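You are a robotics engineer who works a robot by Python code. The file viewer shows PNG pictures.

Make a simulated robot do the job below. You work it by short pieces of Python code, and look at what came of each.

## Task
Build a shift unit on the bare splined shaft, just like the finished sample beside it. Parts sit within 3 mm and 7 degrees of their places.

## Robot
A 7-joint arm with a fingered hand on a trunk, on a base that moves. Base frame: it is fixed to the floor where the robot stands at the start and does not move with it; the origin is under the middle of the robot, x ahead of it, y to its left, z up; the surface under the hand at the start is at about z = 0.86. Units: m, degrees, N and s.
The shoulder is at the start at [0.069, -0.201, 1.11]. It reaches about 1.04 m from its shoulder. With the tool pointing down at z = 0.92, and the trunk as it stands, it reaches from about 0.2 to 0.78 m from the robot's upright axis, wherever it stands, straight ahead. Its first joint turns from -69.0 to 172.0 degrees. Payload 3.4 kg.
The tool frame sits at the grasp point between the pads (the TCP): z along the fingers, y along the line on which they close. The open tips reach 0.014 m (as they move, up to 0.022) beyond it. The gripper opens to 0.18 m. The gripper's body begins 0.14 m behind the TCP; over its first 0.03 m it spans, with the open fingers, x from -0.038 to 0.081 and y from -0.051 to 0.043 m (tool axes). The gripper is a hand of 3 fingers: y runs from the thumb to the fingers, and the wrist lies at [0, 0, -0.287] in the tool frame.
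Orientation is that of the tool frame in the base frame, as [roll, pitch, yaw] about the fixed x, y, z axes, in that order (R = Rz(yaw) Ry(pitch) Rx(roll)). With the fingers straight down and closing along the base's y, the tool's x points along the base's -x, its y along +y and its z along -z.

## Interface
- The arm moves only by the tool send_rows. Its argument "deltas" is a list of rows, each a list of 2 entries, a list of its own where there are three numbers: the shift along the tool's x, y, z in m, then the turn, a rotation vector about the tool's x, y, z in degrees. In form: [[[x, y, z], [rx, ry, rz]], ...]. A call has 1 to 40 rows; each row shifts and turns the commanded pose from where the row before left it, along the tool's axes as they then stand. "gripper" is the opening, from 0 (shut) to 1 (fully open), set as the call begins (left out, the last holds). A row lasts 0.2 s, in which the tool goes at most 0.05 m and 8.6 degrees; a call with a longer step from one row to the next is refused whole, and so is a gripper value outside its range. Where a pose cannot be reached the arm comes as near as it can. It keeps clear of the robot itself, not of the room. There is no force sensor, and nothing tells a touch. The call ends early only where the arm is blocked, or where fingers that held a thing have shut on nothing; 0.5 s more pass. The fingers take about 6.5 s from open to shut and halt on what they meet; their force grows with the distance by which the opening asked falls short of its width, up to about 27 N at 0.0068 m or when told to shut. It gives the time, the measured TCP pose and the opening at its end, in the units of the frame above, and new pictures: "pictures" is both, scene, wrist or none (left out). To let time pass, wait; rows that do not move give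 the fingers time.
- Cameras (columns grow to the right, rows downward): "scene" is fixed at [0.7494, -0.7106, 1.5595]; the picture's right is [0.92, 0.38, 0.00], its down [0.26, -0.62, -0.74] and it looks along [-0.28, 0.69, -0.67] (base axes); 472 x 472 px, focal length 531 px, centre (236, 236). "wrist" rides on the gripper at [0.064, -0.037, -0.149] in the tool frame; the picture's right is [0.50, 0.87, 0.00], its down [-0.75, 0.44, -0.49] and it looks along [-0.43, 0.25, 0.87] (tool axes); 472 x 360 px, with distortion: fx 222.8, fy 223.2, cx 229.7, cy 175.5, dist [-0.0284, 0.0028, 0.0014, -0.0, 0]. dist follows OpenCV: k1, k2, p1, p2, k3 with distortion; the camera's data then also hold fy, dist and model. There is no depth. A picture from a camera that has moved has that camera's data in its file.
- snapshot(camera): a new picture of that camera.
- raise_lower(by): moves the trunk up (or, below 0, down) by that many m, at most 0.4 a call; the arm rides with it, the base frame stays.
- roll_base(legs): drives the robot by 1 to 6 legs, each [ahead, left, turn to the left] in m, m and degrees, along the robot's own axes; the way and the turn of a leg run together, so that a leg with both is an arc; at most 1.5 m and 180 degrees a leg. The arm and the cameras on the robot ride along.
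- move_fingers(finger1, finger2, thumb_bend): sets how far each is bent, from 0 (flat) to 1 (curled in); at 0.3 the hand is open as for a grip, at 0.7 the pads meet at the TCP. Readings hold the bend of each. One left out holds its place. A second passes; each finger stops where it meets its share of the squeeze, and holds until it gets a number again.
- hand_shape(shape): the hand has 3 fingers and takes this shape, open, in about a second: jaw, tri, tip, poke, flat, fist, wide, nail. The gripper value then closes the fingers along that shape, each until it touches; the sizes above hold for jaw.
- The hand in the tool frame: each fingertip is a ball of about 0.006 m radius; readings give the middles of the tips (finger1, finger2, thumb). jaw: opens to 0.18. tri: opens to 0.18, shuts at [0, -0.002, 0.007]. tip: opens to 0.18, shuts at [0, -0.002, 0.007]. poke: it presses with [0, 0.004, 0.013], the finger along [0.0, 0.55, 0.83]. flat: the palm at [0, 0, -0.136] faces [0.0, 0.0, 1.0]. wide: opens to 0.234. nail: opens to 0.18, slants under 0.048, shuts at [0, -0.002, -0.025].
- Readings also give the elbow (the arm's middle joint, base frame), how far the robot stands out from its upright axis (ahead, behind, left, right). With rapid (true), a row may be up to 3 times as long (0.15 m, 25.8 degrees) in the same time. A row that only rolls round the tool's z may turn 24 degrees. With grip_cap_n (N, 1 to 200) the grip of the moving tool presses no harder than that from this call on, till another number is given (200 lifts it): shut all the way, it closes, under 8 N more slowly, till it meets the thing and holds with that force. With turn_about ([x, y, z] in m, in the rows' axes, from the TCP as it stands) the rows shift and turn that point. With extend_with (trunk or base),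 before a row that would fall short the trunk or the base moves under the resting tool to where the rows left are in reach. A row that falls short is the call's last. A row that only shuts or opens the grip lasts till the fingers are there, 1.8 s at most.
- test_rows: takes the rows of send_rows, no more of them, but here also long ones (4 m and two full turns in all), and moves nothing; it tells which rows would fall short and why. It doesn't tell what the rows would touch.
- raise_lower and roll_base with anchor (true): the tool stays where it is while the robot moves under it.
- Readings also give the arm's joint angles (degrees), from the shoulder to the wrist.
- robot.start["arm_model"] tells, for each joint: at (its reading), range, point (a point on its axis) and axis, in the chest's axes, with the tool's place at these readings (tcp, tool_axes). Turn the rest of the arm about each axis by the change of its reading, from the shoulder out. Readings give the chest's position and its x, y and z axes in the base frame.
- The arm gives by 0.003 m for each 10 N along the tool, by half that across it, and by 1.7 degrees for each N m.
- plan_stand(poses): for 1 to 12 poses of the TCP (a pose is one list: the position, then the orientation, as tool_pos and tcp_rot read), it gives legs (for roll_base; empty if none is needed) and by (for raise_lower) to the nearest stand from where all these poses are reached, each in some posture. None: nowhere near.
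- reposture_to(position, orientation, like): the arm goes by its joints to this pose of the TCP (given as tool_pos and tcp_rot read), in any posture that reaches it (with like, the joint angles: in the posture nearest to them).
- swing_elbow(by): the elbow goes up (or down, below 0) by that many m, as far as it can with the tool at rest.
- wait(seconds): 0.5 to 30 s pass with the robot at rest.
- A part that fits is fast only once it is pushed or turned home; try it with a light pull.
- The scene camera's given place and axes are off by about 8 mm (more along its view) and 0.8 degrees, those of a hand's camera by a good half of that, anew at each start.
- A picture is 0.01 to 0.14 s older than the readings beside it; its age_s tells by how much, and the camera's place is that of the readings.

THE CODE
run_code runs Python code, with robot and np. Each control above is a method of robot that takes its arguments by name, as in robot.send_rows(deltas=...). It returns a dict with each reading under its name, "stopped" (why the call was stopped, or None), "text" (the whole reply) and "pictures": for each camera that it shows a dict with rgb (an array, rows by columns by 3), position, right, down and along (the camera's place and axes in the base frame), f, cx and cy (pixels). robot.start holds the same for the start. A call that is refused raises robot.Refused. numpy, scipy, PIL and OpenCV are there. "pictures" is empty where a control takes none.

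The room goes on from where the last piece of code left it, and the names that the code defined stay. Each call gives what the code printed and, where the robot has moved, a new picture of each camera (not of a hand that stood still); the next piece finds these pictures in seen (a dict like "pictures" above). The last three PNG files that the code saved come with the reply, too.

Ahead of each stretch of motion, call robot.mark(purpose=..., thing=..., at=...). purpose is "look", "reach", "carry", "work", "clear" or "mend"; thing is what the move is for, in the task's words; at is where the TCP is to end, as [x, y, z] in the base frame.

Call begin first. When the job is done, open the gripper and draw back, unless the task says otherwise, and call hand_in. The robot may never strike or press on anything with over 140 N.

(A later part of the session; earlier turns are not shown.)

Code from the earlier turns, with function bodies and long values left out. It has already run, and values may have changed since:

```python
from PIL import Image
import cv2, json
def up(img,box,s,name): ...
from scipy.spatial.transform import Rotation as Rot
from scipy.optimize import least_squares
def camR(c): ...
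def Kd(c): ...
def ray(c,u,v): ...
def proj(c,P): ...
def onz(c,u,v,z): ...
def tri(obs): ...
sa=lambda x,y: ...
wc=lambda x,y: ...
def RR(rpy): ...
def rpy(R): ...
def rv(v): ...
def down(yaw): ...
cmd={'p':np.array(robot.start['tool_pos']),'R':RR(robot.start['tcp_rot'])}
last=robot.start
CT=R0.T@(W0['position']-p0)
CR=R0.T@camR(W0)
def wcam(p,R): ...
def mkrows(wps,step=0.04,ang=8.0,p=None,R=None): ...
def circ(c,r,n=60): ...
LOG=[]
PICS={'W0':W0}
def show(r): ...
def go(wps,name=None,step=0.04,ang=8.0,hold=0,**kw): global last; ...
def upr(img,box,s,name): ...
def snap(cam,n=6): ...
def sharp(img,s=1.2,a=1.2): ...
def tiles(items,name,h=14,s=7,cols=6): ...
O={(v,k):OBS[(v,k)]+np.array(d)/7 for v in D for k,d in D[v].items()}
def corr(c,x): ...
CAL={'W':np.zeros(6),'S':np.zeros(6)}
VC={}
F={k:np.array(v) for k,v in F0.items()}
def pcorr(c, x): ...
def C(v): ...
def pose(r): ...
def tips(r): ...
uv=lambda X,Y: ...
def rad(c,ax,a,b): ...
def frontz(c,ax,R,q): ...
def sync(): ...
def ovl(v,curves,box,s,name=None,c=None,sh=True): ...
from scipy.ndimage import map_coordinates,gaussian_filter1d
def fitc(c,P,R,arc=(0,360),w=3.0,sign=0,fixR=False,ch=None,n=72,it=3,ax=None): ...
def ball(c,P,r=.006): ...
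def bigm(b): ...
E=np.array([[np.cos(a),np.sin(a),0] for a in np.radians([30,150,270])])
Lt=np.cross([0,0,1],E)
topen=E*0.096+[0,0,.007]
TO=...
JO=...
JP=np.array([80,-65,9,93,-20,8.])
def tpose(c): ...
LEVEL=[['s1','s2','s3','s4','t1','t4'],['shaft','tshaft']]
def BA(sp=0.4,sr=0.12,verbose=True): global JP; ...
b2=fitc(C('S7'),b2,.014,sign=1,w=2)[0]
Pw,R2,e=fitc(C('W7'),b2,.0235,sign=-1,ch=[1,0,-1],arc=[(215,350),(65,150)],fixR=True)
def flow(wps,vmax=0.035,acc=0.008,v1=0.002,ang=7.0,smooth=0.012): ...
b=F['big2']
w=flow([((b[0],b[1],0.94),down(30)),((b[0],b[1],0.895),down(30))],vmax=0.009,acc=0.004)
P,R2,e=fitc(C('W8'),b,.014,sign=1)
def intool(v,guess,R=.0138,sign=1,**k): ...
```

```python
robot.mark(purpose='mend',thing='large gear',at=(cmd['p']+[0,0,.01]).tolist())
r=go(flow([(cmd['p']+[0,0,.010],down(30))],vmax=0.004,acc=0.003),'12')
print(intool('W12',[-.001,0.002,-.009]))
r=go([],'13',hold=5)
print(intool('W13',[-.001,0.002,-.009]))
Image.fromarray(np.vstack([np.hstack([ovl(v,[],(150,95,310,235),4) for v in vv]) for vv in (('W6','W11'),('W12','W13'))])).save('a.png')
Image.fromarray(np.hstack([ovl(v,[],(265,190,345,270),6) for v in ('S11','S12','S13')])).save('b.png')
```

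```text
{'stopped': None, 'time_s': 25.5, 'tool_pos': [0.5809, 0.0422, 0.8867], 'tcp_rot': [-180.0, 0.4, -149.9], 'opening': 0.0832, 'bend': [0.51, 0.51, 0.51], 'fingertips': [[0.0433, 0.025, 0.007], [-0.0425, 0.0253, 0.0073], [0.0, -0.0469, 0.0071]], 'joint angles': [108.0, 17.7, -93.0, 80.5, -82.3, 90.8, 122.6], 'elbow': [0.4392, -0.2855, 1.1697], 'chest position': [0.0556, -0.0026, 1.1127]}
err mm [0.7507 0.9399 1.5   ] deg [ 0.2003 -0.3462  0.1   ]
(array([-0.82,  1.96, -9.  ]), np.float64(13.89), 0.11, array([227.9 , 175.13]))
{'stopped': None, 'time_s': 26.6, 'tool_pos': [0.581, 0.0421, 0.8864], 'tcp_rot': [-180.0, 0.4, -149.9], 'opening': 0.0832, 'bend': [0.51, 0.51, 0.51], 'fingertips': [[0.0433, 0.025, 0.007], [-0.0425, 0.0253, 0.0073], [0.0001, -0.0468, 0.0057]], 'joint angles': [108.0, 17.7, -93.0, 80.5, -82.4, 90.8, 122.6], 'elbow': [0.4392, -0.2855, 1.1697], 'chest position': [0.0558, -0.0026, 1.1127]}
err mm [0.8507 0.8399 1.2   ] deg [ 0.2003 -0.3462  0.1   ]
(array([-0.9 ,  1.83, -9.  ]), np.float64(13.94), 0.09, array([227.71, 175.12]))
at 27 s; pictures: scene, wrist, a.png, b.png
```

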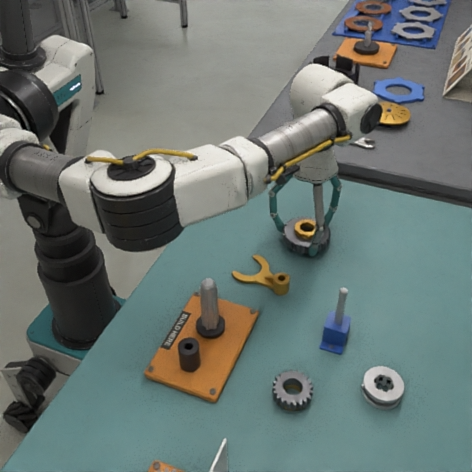

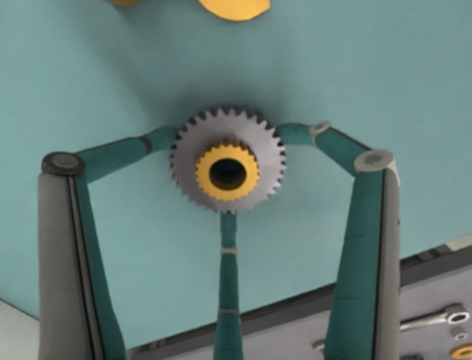

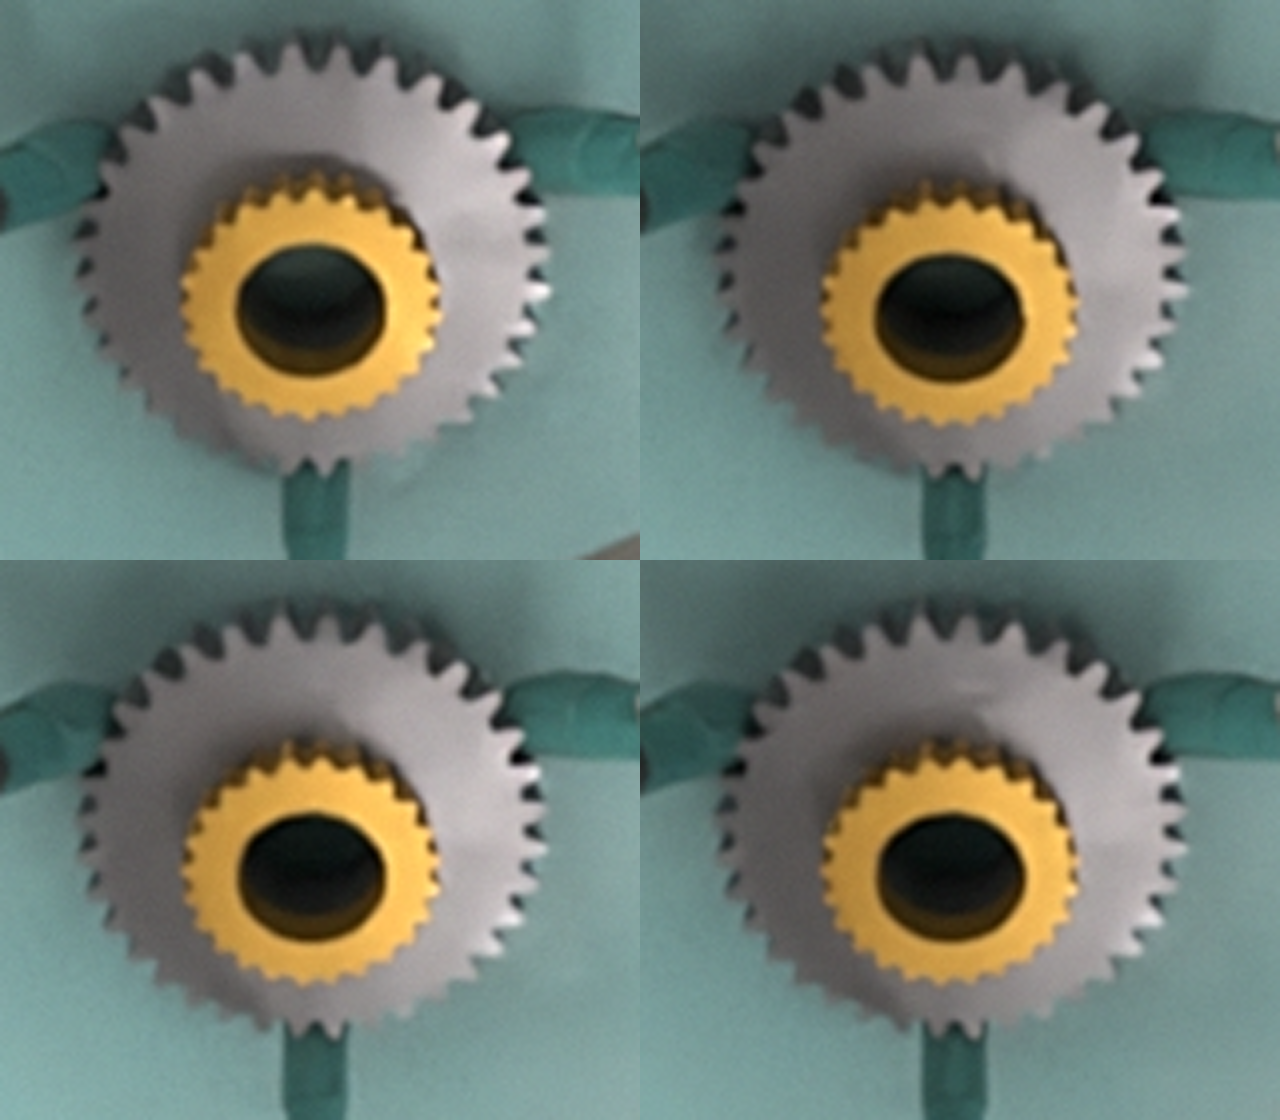

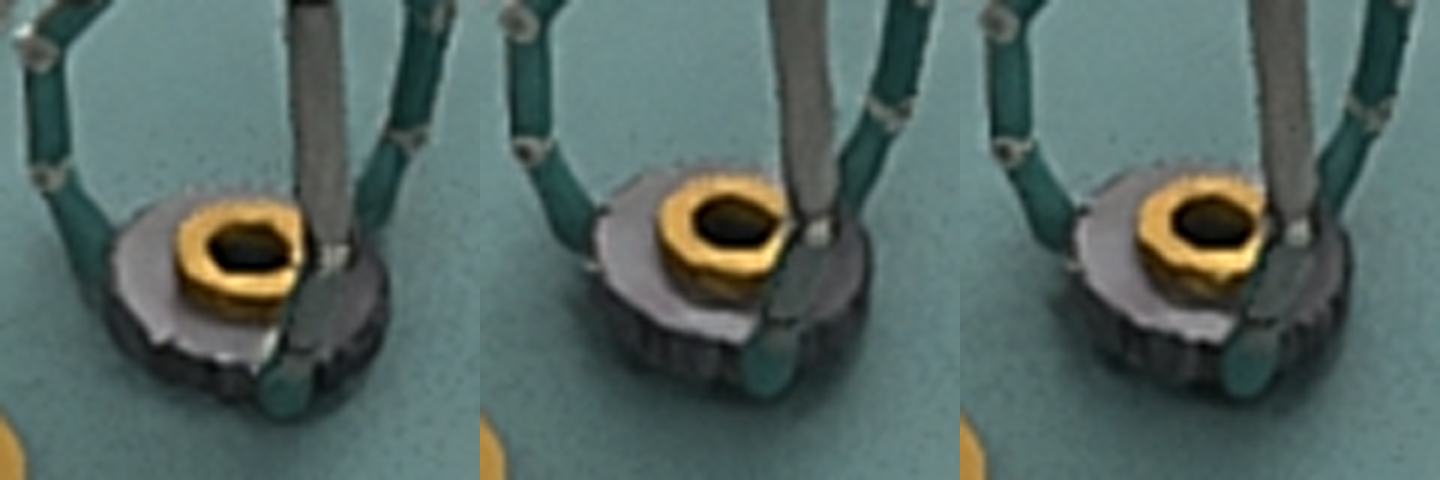

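```python
robot.mark(purpose='carry',thing='large gear',at=[0.502,-0.231,0.902])
r=go(flow([((0.578,0.035,0.92),down(30)),((0.568,-0.01,0.975),down(30))],vmax=0.012,acc=0.003),'14')
a=intool('W14',[-.001,0.002,-.009]);print(a)
if r['stopped'] is None and np.abs(a[3]-[227.7,175.1]).max()<0.5:
    r=go(flow([((0.555,-0.07,1.008),down(30)),((0.535,-0.165,1.012),down(30))],vmax=0.014,acc=0.003),'15')
    print(intool('W15',[-.001,0.002,-.009]))
    PICS['W15']=snap('wrist',4)
    Q,R3,e=fitc(C('W15'),F['shaft'],.0082,sign=-1,w=4);print('shaft',Q,R3,e)
    _=ovl('W15',[circ(Q,R3),circ(F['socket'],.0065)],(110,0,350,240),5,'a.png')
```

```text
{'stopped': None, 'time_s': 29.6, 'tool_pos': [0.5684, -0.0084, 0.9719], 'tcp_rot': [180.0, -0.3, -149.9], 'opening': 0.0832, 'bend': [0.51, 0.51, 0.51], 'fingertips': [[0.041, 0.0251, 0.0062], [-0.0425, 0.0253, 0.0073], [0.0001, -0.0468, 0.0057]], 'joint angles': [114.3, 24.1, -89.1, 83.6, -77.3, 98.5, 120.5], 'elbow': [0.4223, -0.329, 1.2062], 'chest position': [0.0546, -0.0033, 1.1137]}
err mm [ 0.4  1.6 -3.1] deg [-0.1502  0.2597  0.1   ]
(array([-1.  ,  1.87, -9.  ]), np.float64(14.03), 0.13, array([227.69, 175.25]))
{'stopped': None, 'time_s': 34.1, 'tool_pos': [0.5338, -0.1652, 1.0127], 'tcp_rot': [180.0, -0.3, -149.9], 'opening': 0.0832, 'bend': [0.51, 0.51, 0.51], 'fingertips': [[0.0415, 0.0252, 0.0074], [-0.0425, 0.0253, 0.0073], [0.0004, -0.0468, 0.0071]], 'joint angles': [117.9, 45.0, -87.0, 95.0, -75.4, 104.8, 112.2], 'elbow': [0.3477, -0.451, 1.2052], 'chest position': [0.0546, -0.0052, 1.1123]}
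err mm [-1.2 -0.2  0.7] deg [-0.1502  0.2597  0.1   ]
(array([-0.76,  1.88, -9.  ]), np.float64(14.02), 0.28, array([227.85, 175.  ]))
shaft [ 0.5006 -0.2306  0.9802] 0.008069856599348222 0.08487658979685976
at 34 s; pictures: scene, wrist, a.png
```

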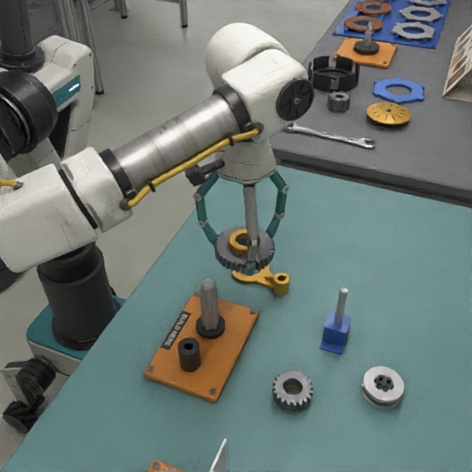

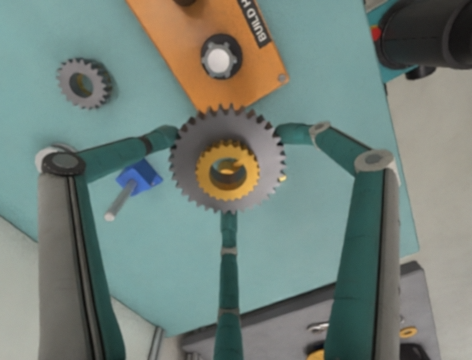

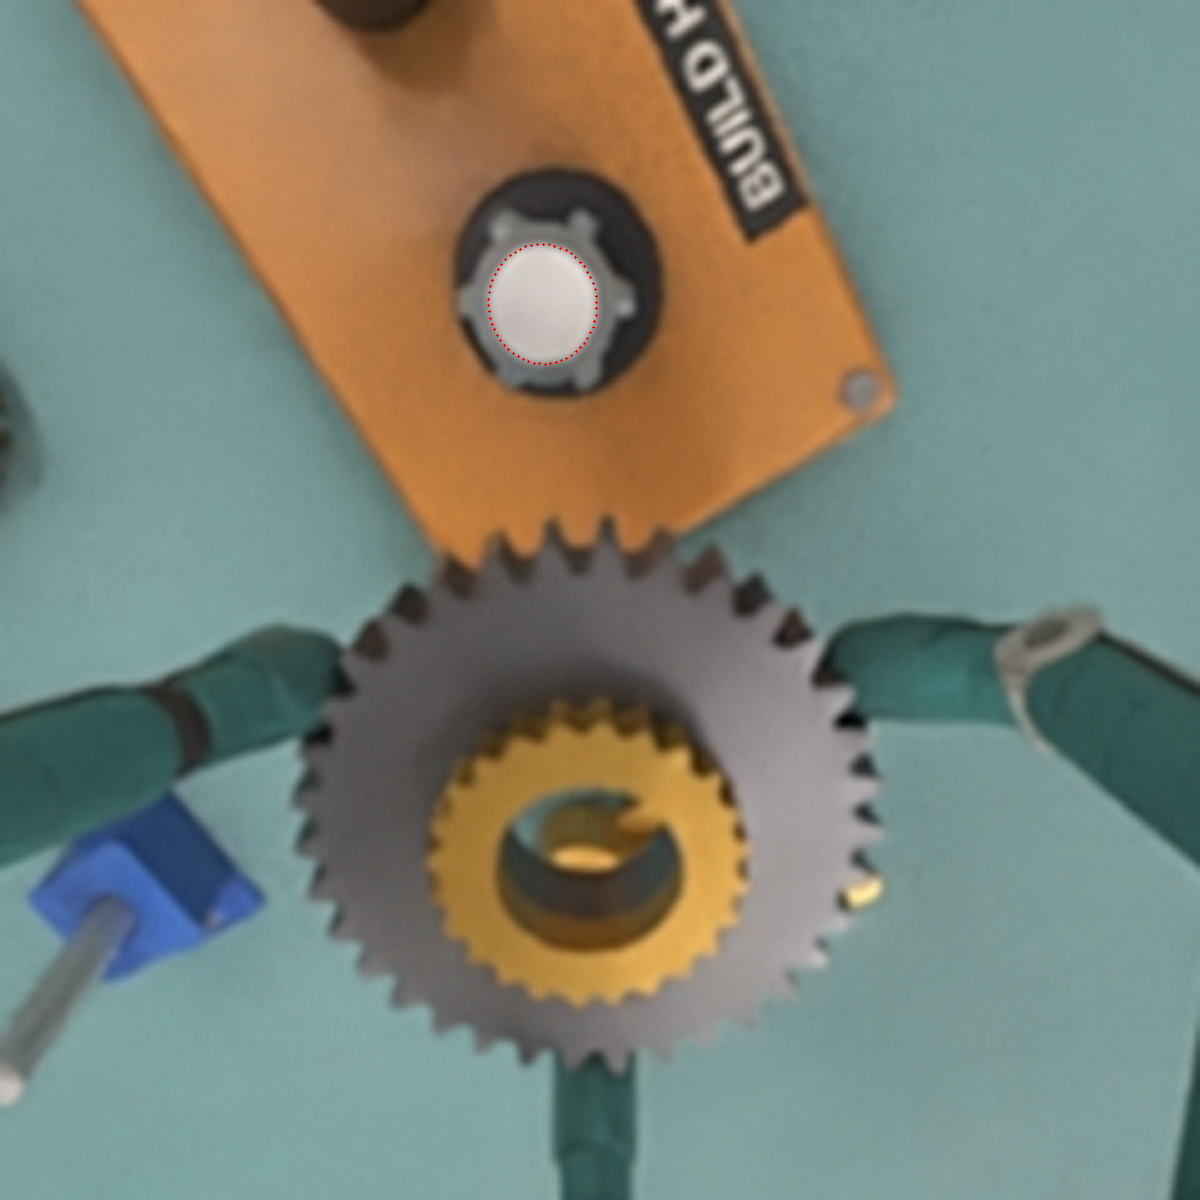

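```python
O[('W15','shaft')]=proj(C('W15'),Q)[0];O[('W15','s4')]=np.array([110+860/5,389/5])
P=fitc(C('W15'),F['small'],.0138,sign=1);print(P);O[('W15','small')]=proj(C('W15'),P[0])[0]
O[('W15','rod')]=proj(C('W15'),fitc(C('W15'),F['rod'],.0048,sign=-1,ch=[1,0,0])[0])[0]
BA(verbose=False);print(F['shaft'],F['socket'],F['rod'],F['small'],VC['W15'])
print(intool('W15',[-.001,.002,.017],sign=-1,arc=(5,115),fixR=True))
for v in ('W2','W15'): print('collar',fitc(C(v),[.502,-.23,.884],.022,sign=1,ch=[1,0,-1]))
tgt=np.array([0.5012,-0.2323,1.001])
r=go(flow([(tgt+[0.004,0.008,0.005],down(30)),(tgt,down(30))],vmax=0.012,acc=0.003),'16')
PICS['W16']=snap('wrist',4)
p,R=pose(last);g=p+R@np.array([-.0009,.0019,-.009]);gb=p+R@np.array([-.0009,.0019,.017]);print(g,gb)
_=ovl('W16',[circ(g,.014),circ(gb,.014),circ(F['shaft'],.0081,30)],(195,140,260,205),14,'a.png')
_=ovl('S16',[circ(g,.014)],(160,220,260,340),8,'b.png')
```

```text
(array([ 0.6594, -0.2909,  0.8849]), np.float64(0.01397717659851158), 0.13942317586856123)
W [ 3.3625 -2.6696 -7.4415 -0.1238  0.0108  0.5196] [0.3347 0.3911 0.4505 0.0879 0.0859 0.0796] 
S [ 0.0384  0.4538 -3.2257  0.0923 -0.1552  0.4182] [1.3328 1.3017 1.0231 0.0944 0.0894 0.0818] [ 76.5215 -78.2399   7.369   92.4021 -29.7663   6.4666]
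rms 0.1833008565614976
('W0', 'tshaft') [-0.7139 -0.1234]
[ 0.5016 -0.2302  0.9802] [ 0.5022 -0.3051  0.9187] [ 0.6919 -0.1592  0.9703] [ 0.6601 -0.2907  0.8849] [ 0.8493  0.3006  0.1611  0.0541 -0.0423 -0.0969]
(array([-1.98,  1.23, 17.  ]), 13.8, 0.13, array([227.39, 159.82]))
collar (array([ 0.5018, -0.2306,  0.884 ]), np.float64(0.023662388006404085), 0.13385741280232788)
collar (array([ 0.5016, -0.2302,  0.884 ]), np.float64(0.023565482332042472), 0.18749339593335815)
{'stopped': None, 'time_s': 36.7, 'tool_pos': [0.5008, -0.2327, 1.0025], 'tcp_rot': [180.0, -0.3, -149.9], 'opening': 0.0832, 'bend': [0.51, 0.51, 0.51], 'fingertips': [[0.0415, 0.0252, 0.0074], [-0.0425, 0.0253, 0.0073], [0.0001, -0.0474, 0.0072]], 'joint angles': [117.7, 56.1, -86.9, 102.0, -75.9, 105.9, 108.0], 'elbow': [0.2967, -0.4993, 1.1904], 'chest position': [0.0536, -0.0058, 1.113]}
err mm [-0.4 -0.4  1.5] deg [-0.1502  0.2597  0.1   ]
[ 0.5007 -0.2306  1.0115] [ 0.5005 -0.2306  0.9855]
at 37 s; pictures: scene, wrist, a.png, b.png
```

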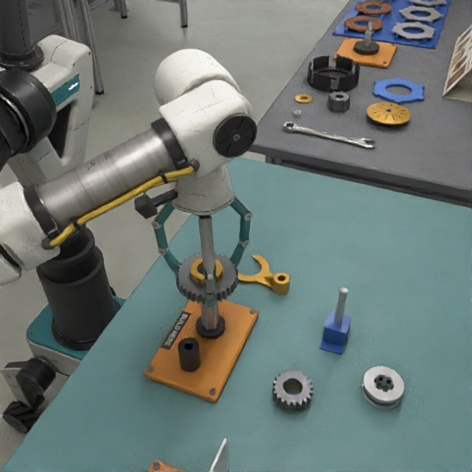

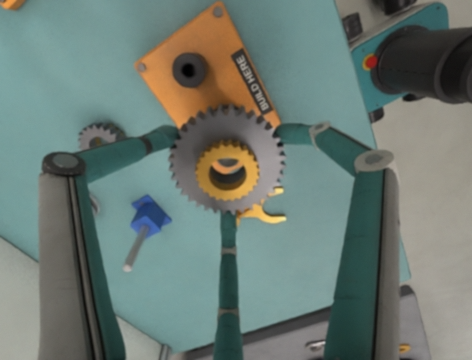

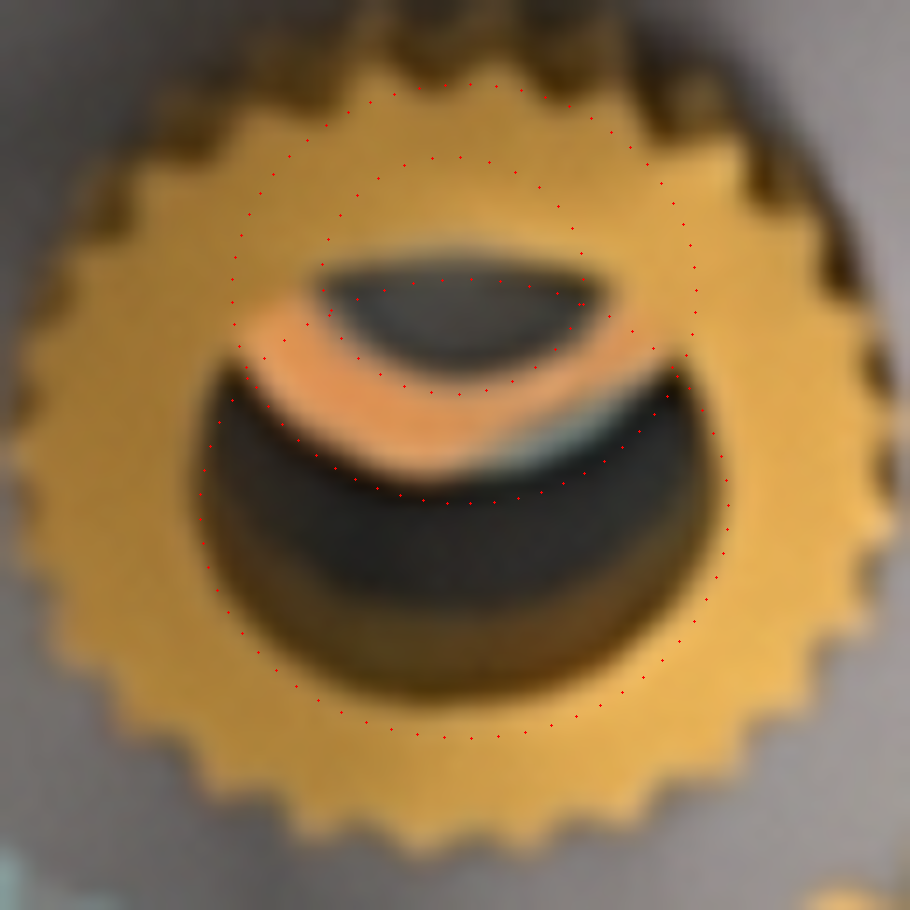

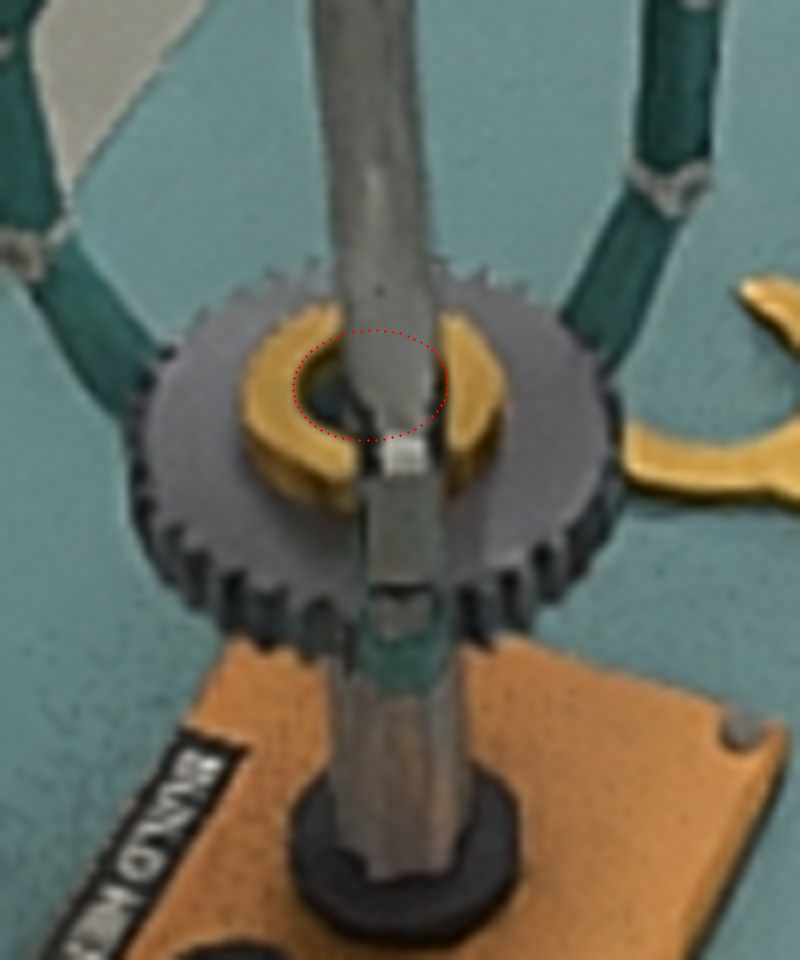

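```python
for n,cp,cR,r in LOG:
    p,R=pose(r);q,Q=tpose(r['pictures']['wrist']);q2,Q2=tpose(PICS['W'+n])
    print(n,((q-p)*1e3).round(2),Rot.from_matrix(Q@R.T).as_rotvec(degrees=True).round(2),((q2-p)*1e3).round(2),Rot.from_matrix(Q2@R.T).as_rotvec(degrees=True).round(2))
print(intool('W16',[-.001,0.002,-.009]),proj(C('W16'),g))
print(fitc(C('W16'),F['socket'],.0065,sign=1),F['socket'])
```

```text
1 [-0.32 -1.42 -1.14] [ 0.01 -0.03 -0.06] [-0.32 -1.42 -1.14] [ 0.01 -0.03 -0.06]
2 [ 0.06 -0.16 -0.96] [ 0.13 -0.06 -0.04] [ 0.06 -0.16 -0.96] [ 0.13 -0.06 -0.04]
3 [-0.07 -0.1   0.87] [ 0.13 -0.    0.11] [-0.07 -0.1   0.87] [ 0.13 -0.    0.11]
4 [-1.01  0.71 -1.25] [ 0.02 -0.01  0.01] [-1.01  0.71 -1.25] [ 0.02 -0.01  0.01]
5 [-0.81  0.73  0.23] [-0.13  0.1   0.04] [-0.81  0.73  0.23] [-0.13  0.1   0.04]
6 [-0.42 -1.93 -0.74] [0.09 0.07 0.01] [-0.42 -1.93 -0.74] [0.09 0.07 0.01]
7 [-0.12  0.27 -0.62] [0.08 0.02 0.06] [ 0.55  0.29 -0.72] [-0.06  0.07  0.07]
8 [-0.23  0.38 -1.96] [ 0.03 -0.23 -0.03] [-0.23  0.38 -1.96] [ 0.03 -0.23 -0.03]
9 [-0.05 -0.76 -1.25] [ 0.02 -0.11 -0.02] [-0.05 -0.76 -1.25] [ 0.02 -0.11 -0.02]
10 [-0.54 -0.35 -2.47] [ 0.05 -0.05 -0.09] [-0.54 -0.35 -2.47] [ 0.05 -0.05 -0.09]
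11 [-0.55 -0.36 -2.47] [ 0.13 -0.01 -0.06] [-0.55 -0.36 -2.47] [ 0.13 -0.01 -0.06]
12 [-0.04 -0.21 -2.07] [-0.01  0.11 -0.03] [-0.04 -0.21 -2.07] [-0.01  0.11 -0.03]
13 [ 0.01 -0.33 -2.08] [-0.01  0.13 -0.04] [ 0.01 -0.33 -2.08] [-0.01  0.13 -0.04]
14 [-1.5  -0.96  0.99] [ 0.13 -0.02 -0.02] [-1.5  -0.96  0.99] [ 0.13 -0.02 -0.02]
15 [-0.92  0.39 -1.06] [0.2  0.02 0.09] [-0.92  0.39 -1.06] [0.2  0.02 0.09]
16 [-0.27 -0.79 -1.43] [ 0.2   0.01 -0.02] [-0.27 -0.79 -1.43] [ 0.2   0.01 -0.02]
(array([-0.95,  1.62, -9.  ]), np.float64(13.97), 0.2, array([227.57, 174.99])) [[228.1829 177.0261]]
(array([ 0.5002, -0.3064,  0.9187]), np.float64(0.006290204101722042), 0.21122175804388085) [ 0.5022 -0.3051  0.9187]
at 37 s; pictures: none, as the robot has not moved
```

```python
RS=[robot.start]+[l[3] for l in LOG if l[0] not in ('11','13')]
CR=Rot.from_matrix(np.array([RR(r['tcp_rot']).T@camR(r['pictures']['wrist']) for r in RS])).mean().as_matrix()
CT=np.mean([(camR(r['pictures']['wrist'])@CR.T).T@(r['pictures']['wrist']['position']-r['tool_pos']) for r in RS],0);print(CT,CR)
RD_={'W'+l[0]:l[3] for l in LOG};RD_['W0']=robot.start
def fuse(v,r):
    c=PICS[v]
    if c.get('fused'):return
    p,R=pose(r);q,Q=tpose(c);Rm=Rot.from_matrix(np.array([R,Q])).mean().as_matrix()
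    n=wcam((p+q)/2,Rm);d=dict(c)
    for k in ('position','right','down','along'):d[k]=n[k]
    d['fused']=True;PICS[v]=d
for v,r in RD_.items():fuse(v,r)
_go=go
def go(wps,name,avg=1,**k):
    r=_go(wps,name,**k)
    if avg>1:PICS['W'+name]=snap('wrist',avg)
    fuse('W'+name,r)
    if r['stopped']:sync()
    print('fused',tpose(PICS['W'+name])[0],'err',((tpose(PICS['W'+name])[0]-cmd['p'])*1e3).round(1))
    return r
def addobs(v,k,R,**kw):
    P,R2,e=fitc(C(v),F[k],R,**kw);print(v,k,((P-F[k])*1e3).round(1)[:2],round(R2*1e3,1),round(e,2));O[(v,k)]=proj(C(v),P)[0]
F['collar']=np.array([.5017,-.2303,.884])
for v in ('W2','W15'):addobs(v,'collar',.0236,sign=1,ch=[1,0,-1])
addobs('W16','socket',.0065,sign=1)
for k in ('s1','s2'):addobs('W16',k,.004,sign=1,ch=[1,0,-1])
addobs('W16','rod',.0048,sign=-1,ch=[1,0,0])
del O[('W2','collar')],O[('W15','collar')]
BA(sp=0.5,sr=0.1)
def TP(v): return tpose(pcorr(PICS[v],VC.get(v,np.zeros(6))))
def intool(v,guess,R=.0138,sign=1,**k):
    p,Rm=TP(v);P,R2,e=fitc(C(v),p+Rm@np.array(guess),R,sign=sign,**k)
    return (Rm.T@(P-p)*1e3).round(2),round(R2*1e3,2),round(e,2),proj(C(v),P)[0].round(2),P
zt=TP('W11')[0][2]-F['big2'][2];print(zt,TP('W16')[0])
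print(intool('W16',[0,.001,zt]));print(intool('W16',[0,.001,zt+.026],sign=-1,arc=(5,115),fixR=True))
```

```text
[ 0.0643 -0.0379 -0.1478] [[ 0.4994 -0.7541 -0.4265]
 [ 0.8663  0.4348  0.2458]
 [ 0.0001 -0.4922  0.8705]]
W2 collar [-0.2 -0.2] 23.7 0.13
W15 collar [ 0.1 -0.4] 23.6 0.19
W16 socket [-2.  -1.1] 6.3 0.21
W16 s1 [-1.2 -0.4] 4.8 0.15
W16 s2 [-2.  -0.4] 4.4 0.15
W16 rod [-2.6 -1.2] 5.5 0.42
W [ 3.2893 -1.7429 -7.8546 -0.1073 -0.0119  0.5353] [0.3239 0.3801 0.453  0.0839 0.0796 0.0756] 
S [-0.641   0.4074 -2.738   0.1303 -0.104   0.4442] [1.3787 1.3235 1.0803 0.095  0.0925 0.0833] [ 76.4284 -78.1511   7.2667  92.3076 -29.7369   6.3498]
rms 0.18359070682302478
[ 0.   0.5 -0.5  0.2 -0.2  0.1 -0.4  1.5  0.2  0.1 -2.3  0.  -0.9 -1.  -0.3 -0.6 -1.5 -2.   0.5 -1.8  0.4 -0.9  1.4  0.6  0.9  0.3 -0.1 -0.1 -0.5
 -0.1  0.7 -0.2  0.7 -0.6 -0.3  0.2  1.   0.6 -0.8  0.1]
W0 [-0.12 -0.34  0.07 -0.04  0.01  0.02]
W1 [-0.1   0.32  0.07  0.06 -0.06  0.14]
W15 [ 0.36  0.38  0.01  0.05  0.01 -0.07]
W16 [ 1.01  0.36  0.5   0.   -0.06 -0.  ]
W2 [-1.14 -0.2  -0.44  0.    0.04  0.  ]
W3 [ 0.1   0.04  0.04  0.   -0.    0.  ]
W4 [-0.13 -0.18 -0.12  0.   -0.    0.  ]
W5 [-0.09 -0.16 -0.1   0.   -0.    0.  ]
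W7 [-0.24 -0.   -0.01  0.02  0.01 -0.02]
W8 [ 0.28 -0.2  -0.01 -0.   -0.   -0.  ]
big [0.5969 0.1591 0.8858] [0.4 0.5 0.9]
big2 [0.5801 0.0413 0.8858] [0.5 0.6 0.9]
boss [ 0.5763 -0.0948  0.888 ] [0.5 0.5 0.9]
rod [ 0.6918 -0.1592  0.9711] [0.6 0.5 0.7]
s1 [ 0.4507 -0.3366  0.8771] [0.5 0.4 0.7]
s2 [ 0.5532 -0.3365  0.877 ] [0.5 0.4 0.6]
s3 [ 0.5531 -0.1739  0.8771] [0.5 0.5 0.7]
s4 [ 0.4504 -0.1746  0.8772] [0.4 0.4 0.7]
shaft [ 0.5017 -0.2301  0.9812] [0.4 0.3 0.7]
sleeve [ 0.78   -0.2329  0.8819] [0.7 0.7 1. ]
small [ 0.6599 -0.2907  0.886 ] [0.6 0.5 0.7]
socket [ 0.502  -0.3052  0.9195] [0.4 0.4 0.8]
t1 [ 0.531  -0.6258  0.8773] [1.  0.8 0.7]
t4 [ 0.5303 -0.4633  0.8771] [0.6 0.5 0.6]
trod [ 0.5816 -0.5937  0.9964] [1.  0.7 0.7]
tshaft [ 0.5828 -0.5184  0.9807] [1.  0.6 0.6]
-0.011251154835844157 [ 0.5019 -0.2326  1.0027]
(array([  0.07,   1.07, -11.25]), np.float64(13.75), 0.2, array([227.56, 174.98]), array([ 0.5013, -0.2317,  1.0139]))
(array([-0.13,  0.64, 14.75]), 13.8, 0.13, array([227.12, 159.63]), array([ 0.5016, -0.232 ,  0.9879]))
at 37 s; pictures: none, as the robot has not moved
```

```python
q=cmd['p']+[0.0002,0.0013,0]
r=go(flow([(q+[0,0,-.004],down(30)),(q+[0,0,-.024],down(30))],vmax=0.004,acc=0.002,smooth=.002),'17',avg=2)
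print(intool('W17',[0,.001,zt]))
print(fitc(C('W17'),F['socket'],.0065,sign=1),F['socket'])
_=ovl('W17',[circ(F['shaft'],.0081,30)],(165,100,295,220),8,'a.png')
```

```text
{'stopped': None, 'time_s': 38.6, 'tool_pos': [0.5014, -0.2311, 0.9771], 'tcp_rot': [-179.9, -0.3, -149.9], 'opening': 0.0837, 'bend': [0.51, 0.51, 0.51], 'fingertips': [[0.0418, 0.024, 0.0074], [-0.0425, 0.0253, 0.0073], [0.0001, -0.0474, 0.0072]], 'joint angles': [115.6, 56.6, -87.5, 103.8, -77.5, 103.7, 108.7], 'elbow': [0.2965, -0.5071, 1.1798], 'chest position': [0.0539, -0.0063, 1.113]}
err mm [-0.  -0.1  0.1] deg [-0.2368  0.2096  0.1003]
fused [ 0.5011 -0.2308  0.9772] err [-0.3  0.2  0.2]
(array([  0.21,   0.57, -11.25]), np.float64(13.74), 0.14, array([227.05, 174.54]), array([ 0.5007, -0.2304,  0.9885]))
(array([ 0.501 , -0.3057,  0.9195]), np.float64(0.006369256259922202), 0.4166928286111802) [ 0.502  -0.3052  0.9195]
at 39 s; pictures: scene, wrist, a.png
```

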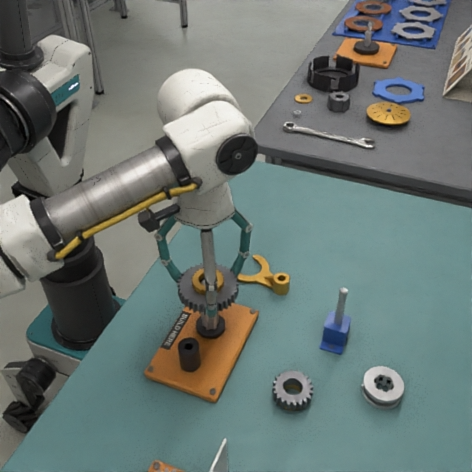

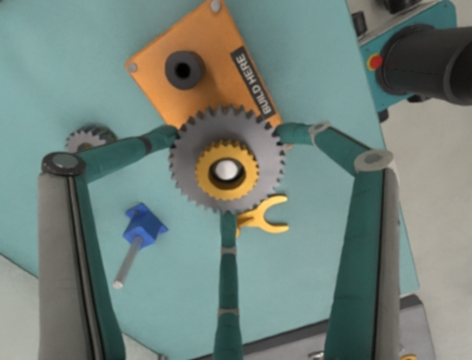

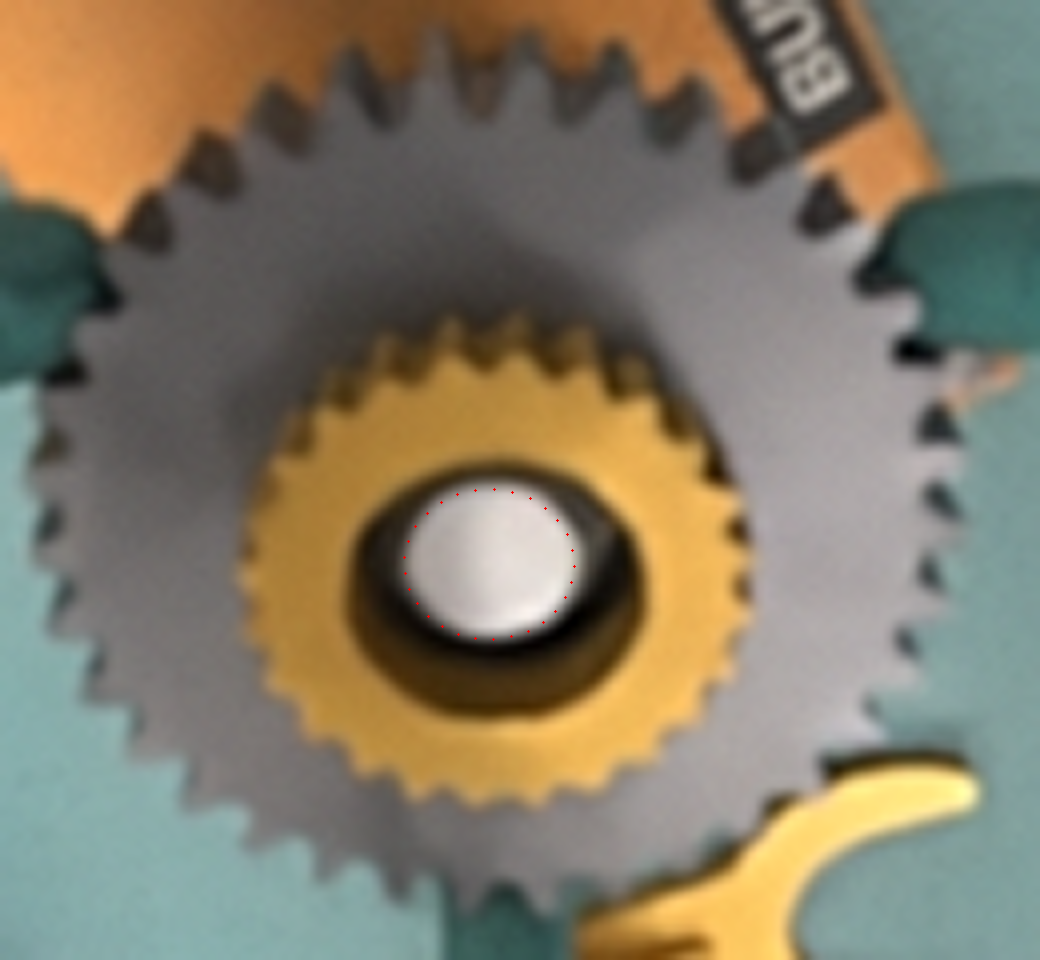

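```python
c=C('W1')
for n,ax,l,rr,Y,Ys in [('small','tshaft',197,605,335,[368,490]),('sbrass','tshaft',242,568,500,[560]),('sleeve','tshaft',205,605,535,[578,622,697,738]),('bbrass','tshaft',247,565,735,[797]),('big','tshaft',105,708,770,[858,988]),('boss','trod',826,1013,420,[433,640]),('sock','trod',800,1000,800,[918])]:
    f=lambda X,Y:(290-X/8,235-Y/8)
    R_,off=rad(c,F[ax],f(l,Y),f(rr,Y));print(n,round(R_,4),[float(round(frontz(c,F[ax],R_,f((l+rr)/2,y)),4)) for y in Ys])
addobs('W17','shaft',.0081,sign=-1)
q=np.array([cmd['p'][0]+.0002,cmd['p'][1]-.0003,0.9015])
r=go(flow([(q,down(30))],vmax=0.009,acc=0.002,v1=.001),'18',avg=2)
print(intool('W18',[0,.001,zt],R=.0235,sign=-1,ch=[1,0,-1],arc=(130,350)),intool('W17',[0,.001,zt],R=.0235,sign=-1,ch=[1,0,-1],arc=(130,350)))
addobs('W18','shaft',.0081,sign=-1)
_=ovl('W18',[circ(F['shaft'],.0081,30)],(130,80,330,290),5,'a.png')
_=ovl('S18',[],(160,260,260,380),8,'b.png')
```

```text
small 0.029 [0.9638, 0.9477]
sbrass 0.0238 [0.9364]
sleeve 0.0293 [0.9358, 0.9296, 0.9189, 0.913]
bbrass 0.0242 [0.9018]
big 0.0456 [0.9036, 0.8848]
boss 0.0131 [0.951, 0.9209]
sock 0.0149 [0.8778]
W17 shaft [-0.5 -0.1] 8.3 0.09
{'stopped': None, 'time_s': 41.6, 'tool_pos': [0.5002, -0.2299, 0.9019], 'tcp_rot': [180.0, -0.3, -149.9], 'opening': 0.0838, 'bend': [0.51, 0.51, 0.51], 'fingertips': [[0.0409, 0.0254, 0.0066], [-0.0414, 0.0242, 0.0069], [0.0001, -0.0474, 0.0072]], 'joint angles': [110.5, 58.6, -91.6, 107.5, -82.4, 96.0, 109.1], 'elbow': [0.2927, -0.5128, 1.1533], 'chest position': [0.0546, -0.0054, 1.1135]}
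err mm [-1.4  1.4  0.4] deg [-0.1502  0.2597  0.1   ]
fused [ 0.5002 -0.2301  0.9023] err [-1.4  1.2  0.8]
(array([  0.93,  -0.45, -11.25]), np.float64(23.07), 0.61, array([226.31, 173.19]), array([ 0.4997, -0.231 ,  0.9135])) (array([  0.36,   0.25, -11.25]), np.float64(23.04), 0.62, array([226.78, 174.19]), array([ 0.5007, -0.2308,  0.9885]))
W18 shaft [-1.2  0.9] 8.1 0.23
at 42 s; pictures: scene, wrist, a.png, b.png
```

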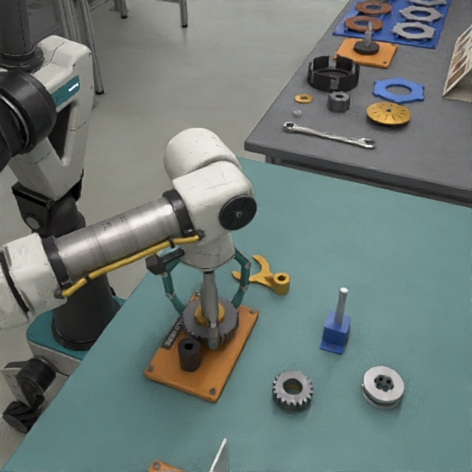

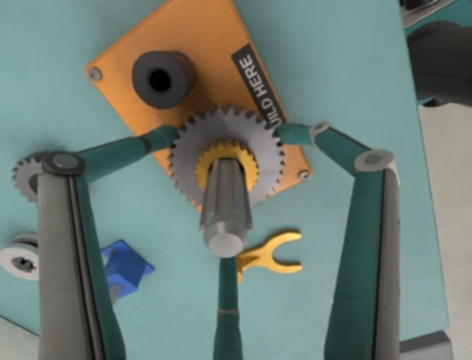

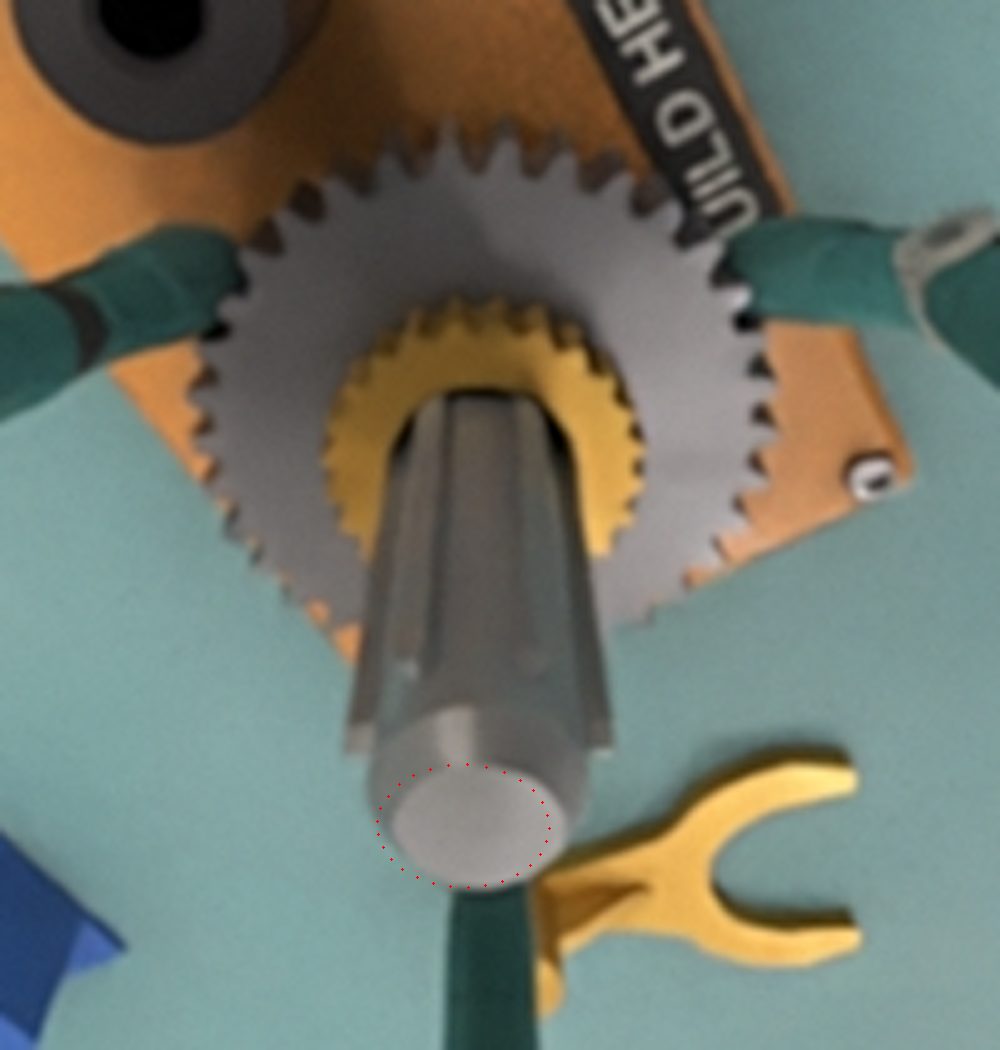

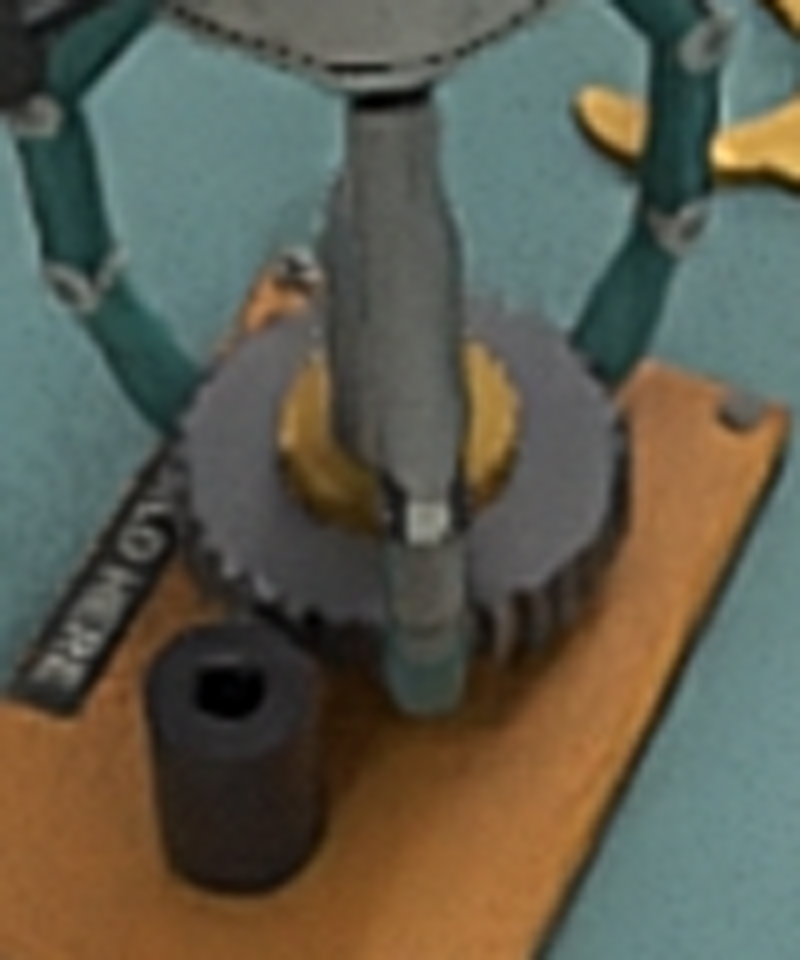

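```python
r=go([(cmd['p']+[0.0003,-0.0002,-.0015],down(30))],'19')
robot.mark(purpose='clear',thing='large gear',at=[0.502,-0.231,1.01])
r=go([],'20',hold=1,gripper=0.55,avg=2)
def rect(v,P,half=.02,n=400,c=None):
    c=c or C(v);g=np.linspace(-half,half,n);X,Y=np.meshgrid(g,-g)
    q=proj(c,np.stack([X.ravel()+P[0],Y.ravel()+P[1],np.full(n*n,P[2])],1))-.5
    return cv2.remap(c['rgb'],q[:,0].reshape(n,n).astype('f4'),q[:,1].reshape(n,n).astype('f4'),cv2.INTER_CUBIC)
def harm(v,P,r0,r1,k=6):
    c=C(v);t=np.radians(np.arange(0,360,2));img=np.array(c.get('F',c['rgb']),float).mean(2);I=0
    for r_ in np.linspace(r0,r1,5):
        q=proj(c,np.array(P)+r_*np.stack([np.cos(t),np.sin(t),0*t],1))-.5;I=I+map_coordinates(img,[q[:,1],q[:,0]],order=3)/5
    z=(I*np.exp(1j*k*t)).mean();return round(np.degrees(np.angle(z))/k%(360/k),1),round(abs(z),1)
sp=F['shaft']-[0,0,.008]
for v in ('W2','W15'):print(v,'shaft ribs at',harm(v,sp,.0113,.0128))
ims=[rect('W2',sp),rect('W15',sp),rect('W18',sp)];im2=[]
for v in ('S0','W2','W18'):
    P=fitc(C(v),F['sleeve'],.029,sign=-1,fixR=True)[0];print(v,P,'sleeve teeth at',harm(v,P,.0112,.0135));im2.append(rect(v,P))
Image.fromarray(np.vstack([np.hstack(ims),np.hstack(im2)])).save('a.png')
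```

```text
{'stopped': None, 'time_s': 42.2, 'tool_pos': [0.5008, -0.231, 0.9012], 'tcp_rot': [180.0, -0.3, -149.9], 'opening': 0.0838, 'bend': [0.51, 0.51, 0.51], 'fingertips': [[0.0409, 0.0254, 0.0066], [-0.0414, 0.0242, 0.0069], [0.0001, -0.0474, 0.0072]], 'joint angles': [110.3, 58.7, -91.6, 107.6, -82.5, 95.9, 109.1], 'elbow': [0.2905, -0.5149, 1.1535], 'chest position': [0.0546, -0.0053, 1.1135]}
err mm [-1.1  0.5  1.2] deg [-0.1502  0.2597  0.1   ]
fused [ 0.5008 -0.2304  0.9013] err [-1.1  1.1  1.3]
{'stopped': None, 'time_s': 43.4, 'tool_pos': [0.5021, -0.2301, 0.9017], 'tcp_rot': [180.0, -0.3, -149.9], 'opening': 0.0985, 'bend': [0.48, 0.48, 0.48], 'fingertips': [[0.0481, 0.0274, 0.0068], [-0.0481, 0.0273, 0.0079], [-0.0003, -0.0561, 0.007]], 'joint angles': [110.2, 58.7, -91.6, 107.2, -82.5, 95.9, 108.8], 'elbow': [0.2905, -0.5149, 1.1535], 'chest position': [0.0521, -0.0055, 1.1133]}
err mm [0.2 1.4 1.7] deg [-0.1502  0.2597  0.1   ]
fused [ 0.5011 -0.2304  0.9013] err [-0.8  1.1  1.3]
W2 shaft ribs at (np.float64(30.2), np.float64(18.3))
W15 shaft ribs at (np.float64(30.4), np.float64(14.5))
S0 [ 0.7801 -0.2326  0.8819] sleeve teeth at (np.float64(25.9), np.float64(13.5))
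W2 [ 0.7792 -0.2331  0.8819] sleeve teeth at (np.float64(25.2), np.float64(7.0))
W18 [ 0.7791 -0.2323  0.8819] sleeve teeth at (np.float64(29.3), np.float64(5.8))
at 43 s; pictures: scene, wrist, a.png
```

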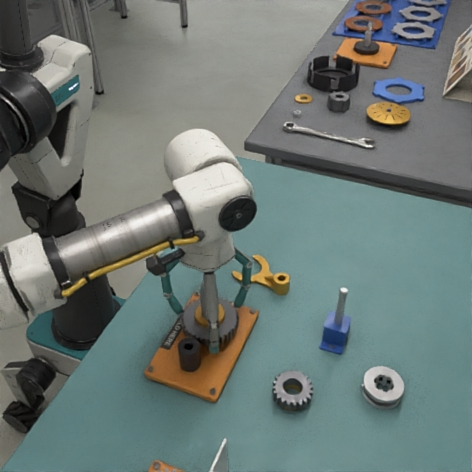

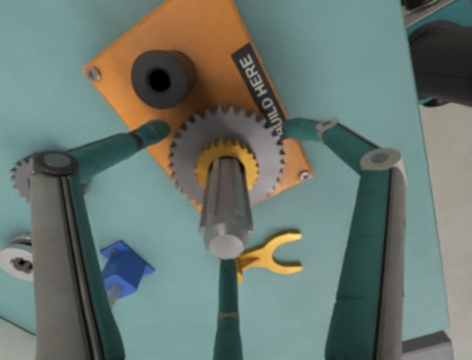

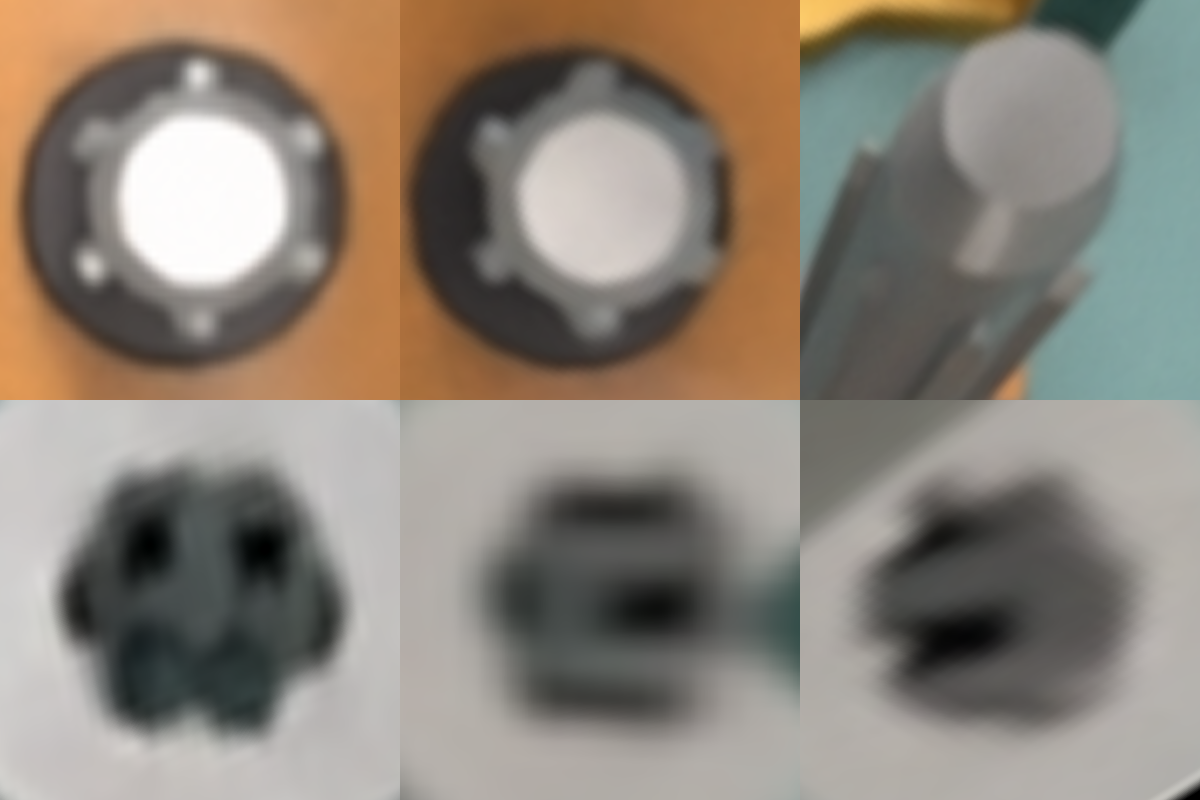

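```python
print(fitc(C('S20'),[.5017,-.2302,.912],.0235,sign=-1,ch=[1,0,-1],arc=[(150,220),(0,60)]))
s=np.array([0.7797,-0.2327,0.878])
w=flow([((0.502,-0.231,1.012),down(30)),((0.66,-0.235,1.008),down(28)),((0.765,-0.233,0.955),down(26)),((s[0],s[1],0.905),down(26))],vmax=0.035,acc=0.008,smooth=0.008)
t=robot.test_rows(deltas=mkrows(w+[(s,down(26))])[0]);print(t['text'],len(w));print(np.array([x[0] for x in w[:9]]))
if t['text'].startswith('every'):
    robot.mark(purpose='reach',thing='sleeve',at=s.tolist())
    r=go(w,'21',gripper=0.45,avg=4)
    P,R2,e=fitc(C('W21'),F['sleeve'],.029,sign=-1,w=4);print(P,R2,e,harm('W21',P,.0112,.0135))
    Image.fromarray(rect('W21',P,.035,800)).save('a.png')
```

```text
(array([ 0.5022, -0.231 ,  0.912 ]), np.float64(0.023216320750392046), 0.14580089613431002)
every row is in reach
fingertips at the last pose, as now bent (base frame): [[0.724, -0.227, 0.871], [0.81, -0.185, 0.872], [0.804, -0.282, 0.872]] 18
[[ 0.5019 -0.2315  0.9053]
 [ 0.5019 -0.2314  0.9181]
 [ 0.5019 -0.2313  0.9384]
 [ 0.502  -0.2312  0.9663]
 [ 0.5022 -0.2311  0.999 ]
 [ 0.5221 -0.2315  1.0115]
 [ 0.555  -0.2323  1.0107]
 [ 0.5879 -0.2332  1.0098]
 [ 0.6209 -0.234   1.009 ]]
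{'stopped': None, 'time_s': 47.5, 'tool_pos': [0.7812, -0.2317, 0.907], 'tcp_rot': [180.0, 0.0, -154.2], 'opening': 0.0801, 'bend': [0.52, 0.52, 0.52], 'fingertips': [[0.0409, 0.0235, 0.0068], [-0.0408, 0.0226, 0.0068], [0.0, -0.0457, 0.0069]], 'joint angles': [106.9, 22.7, -91.9, 32.4, -87.4, 96.2, 73.7], 'elbow': [0.4351, -0.3193, 1.1589], 'chest position': [0.0555, -0.0046, 1.1133]}
err mm [1.5 1.  2. ] deg [-0.  -0.  -0.2]
fused [ 0.7807 -0.2316  0.907 ] err [1.  1.1 2. ]
[ 0.7811 -0.2329  0.8819] 0.02882654853474166 0.14433349930213843 (np.float64(25.8), np.float64(13.1))
at 48 s; pictures: scene, wrist, a.png
```

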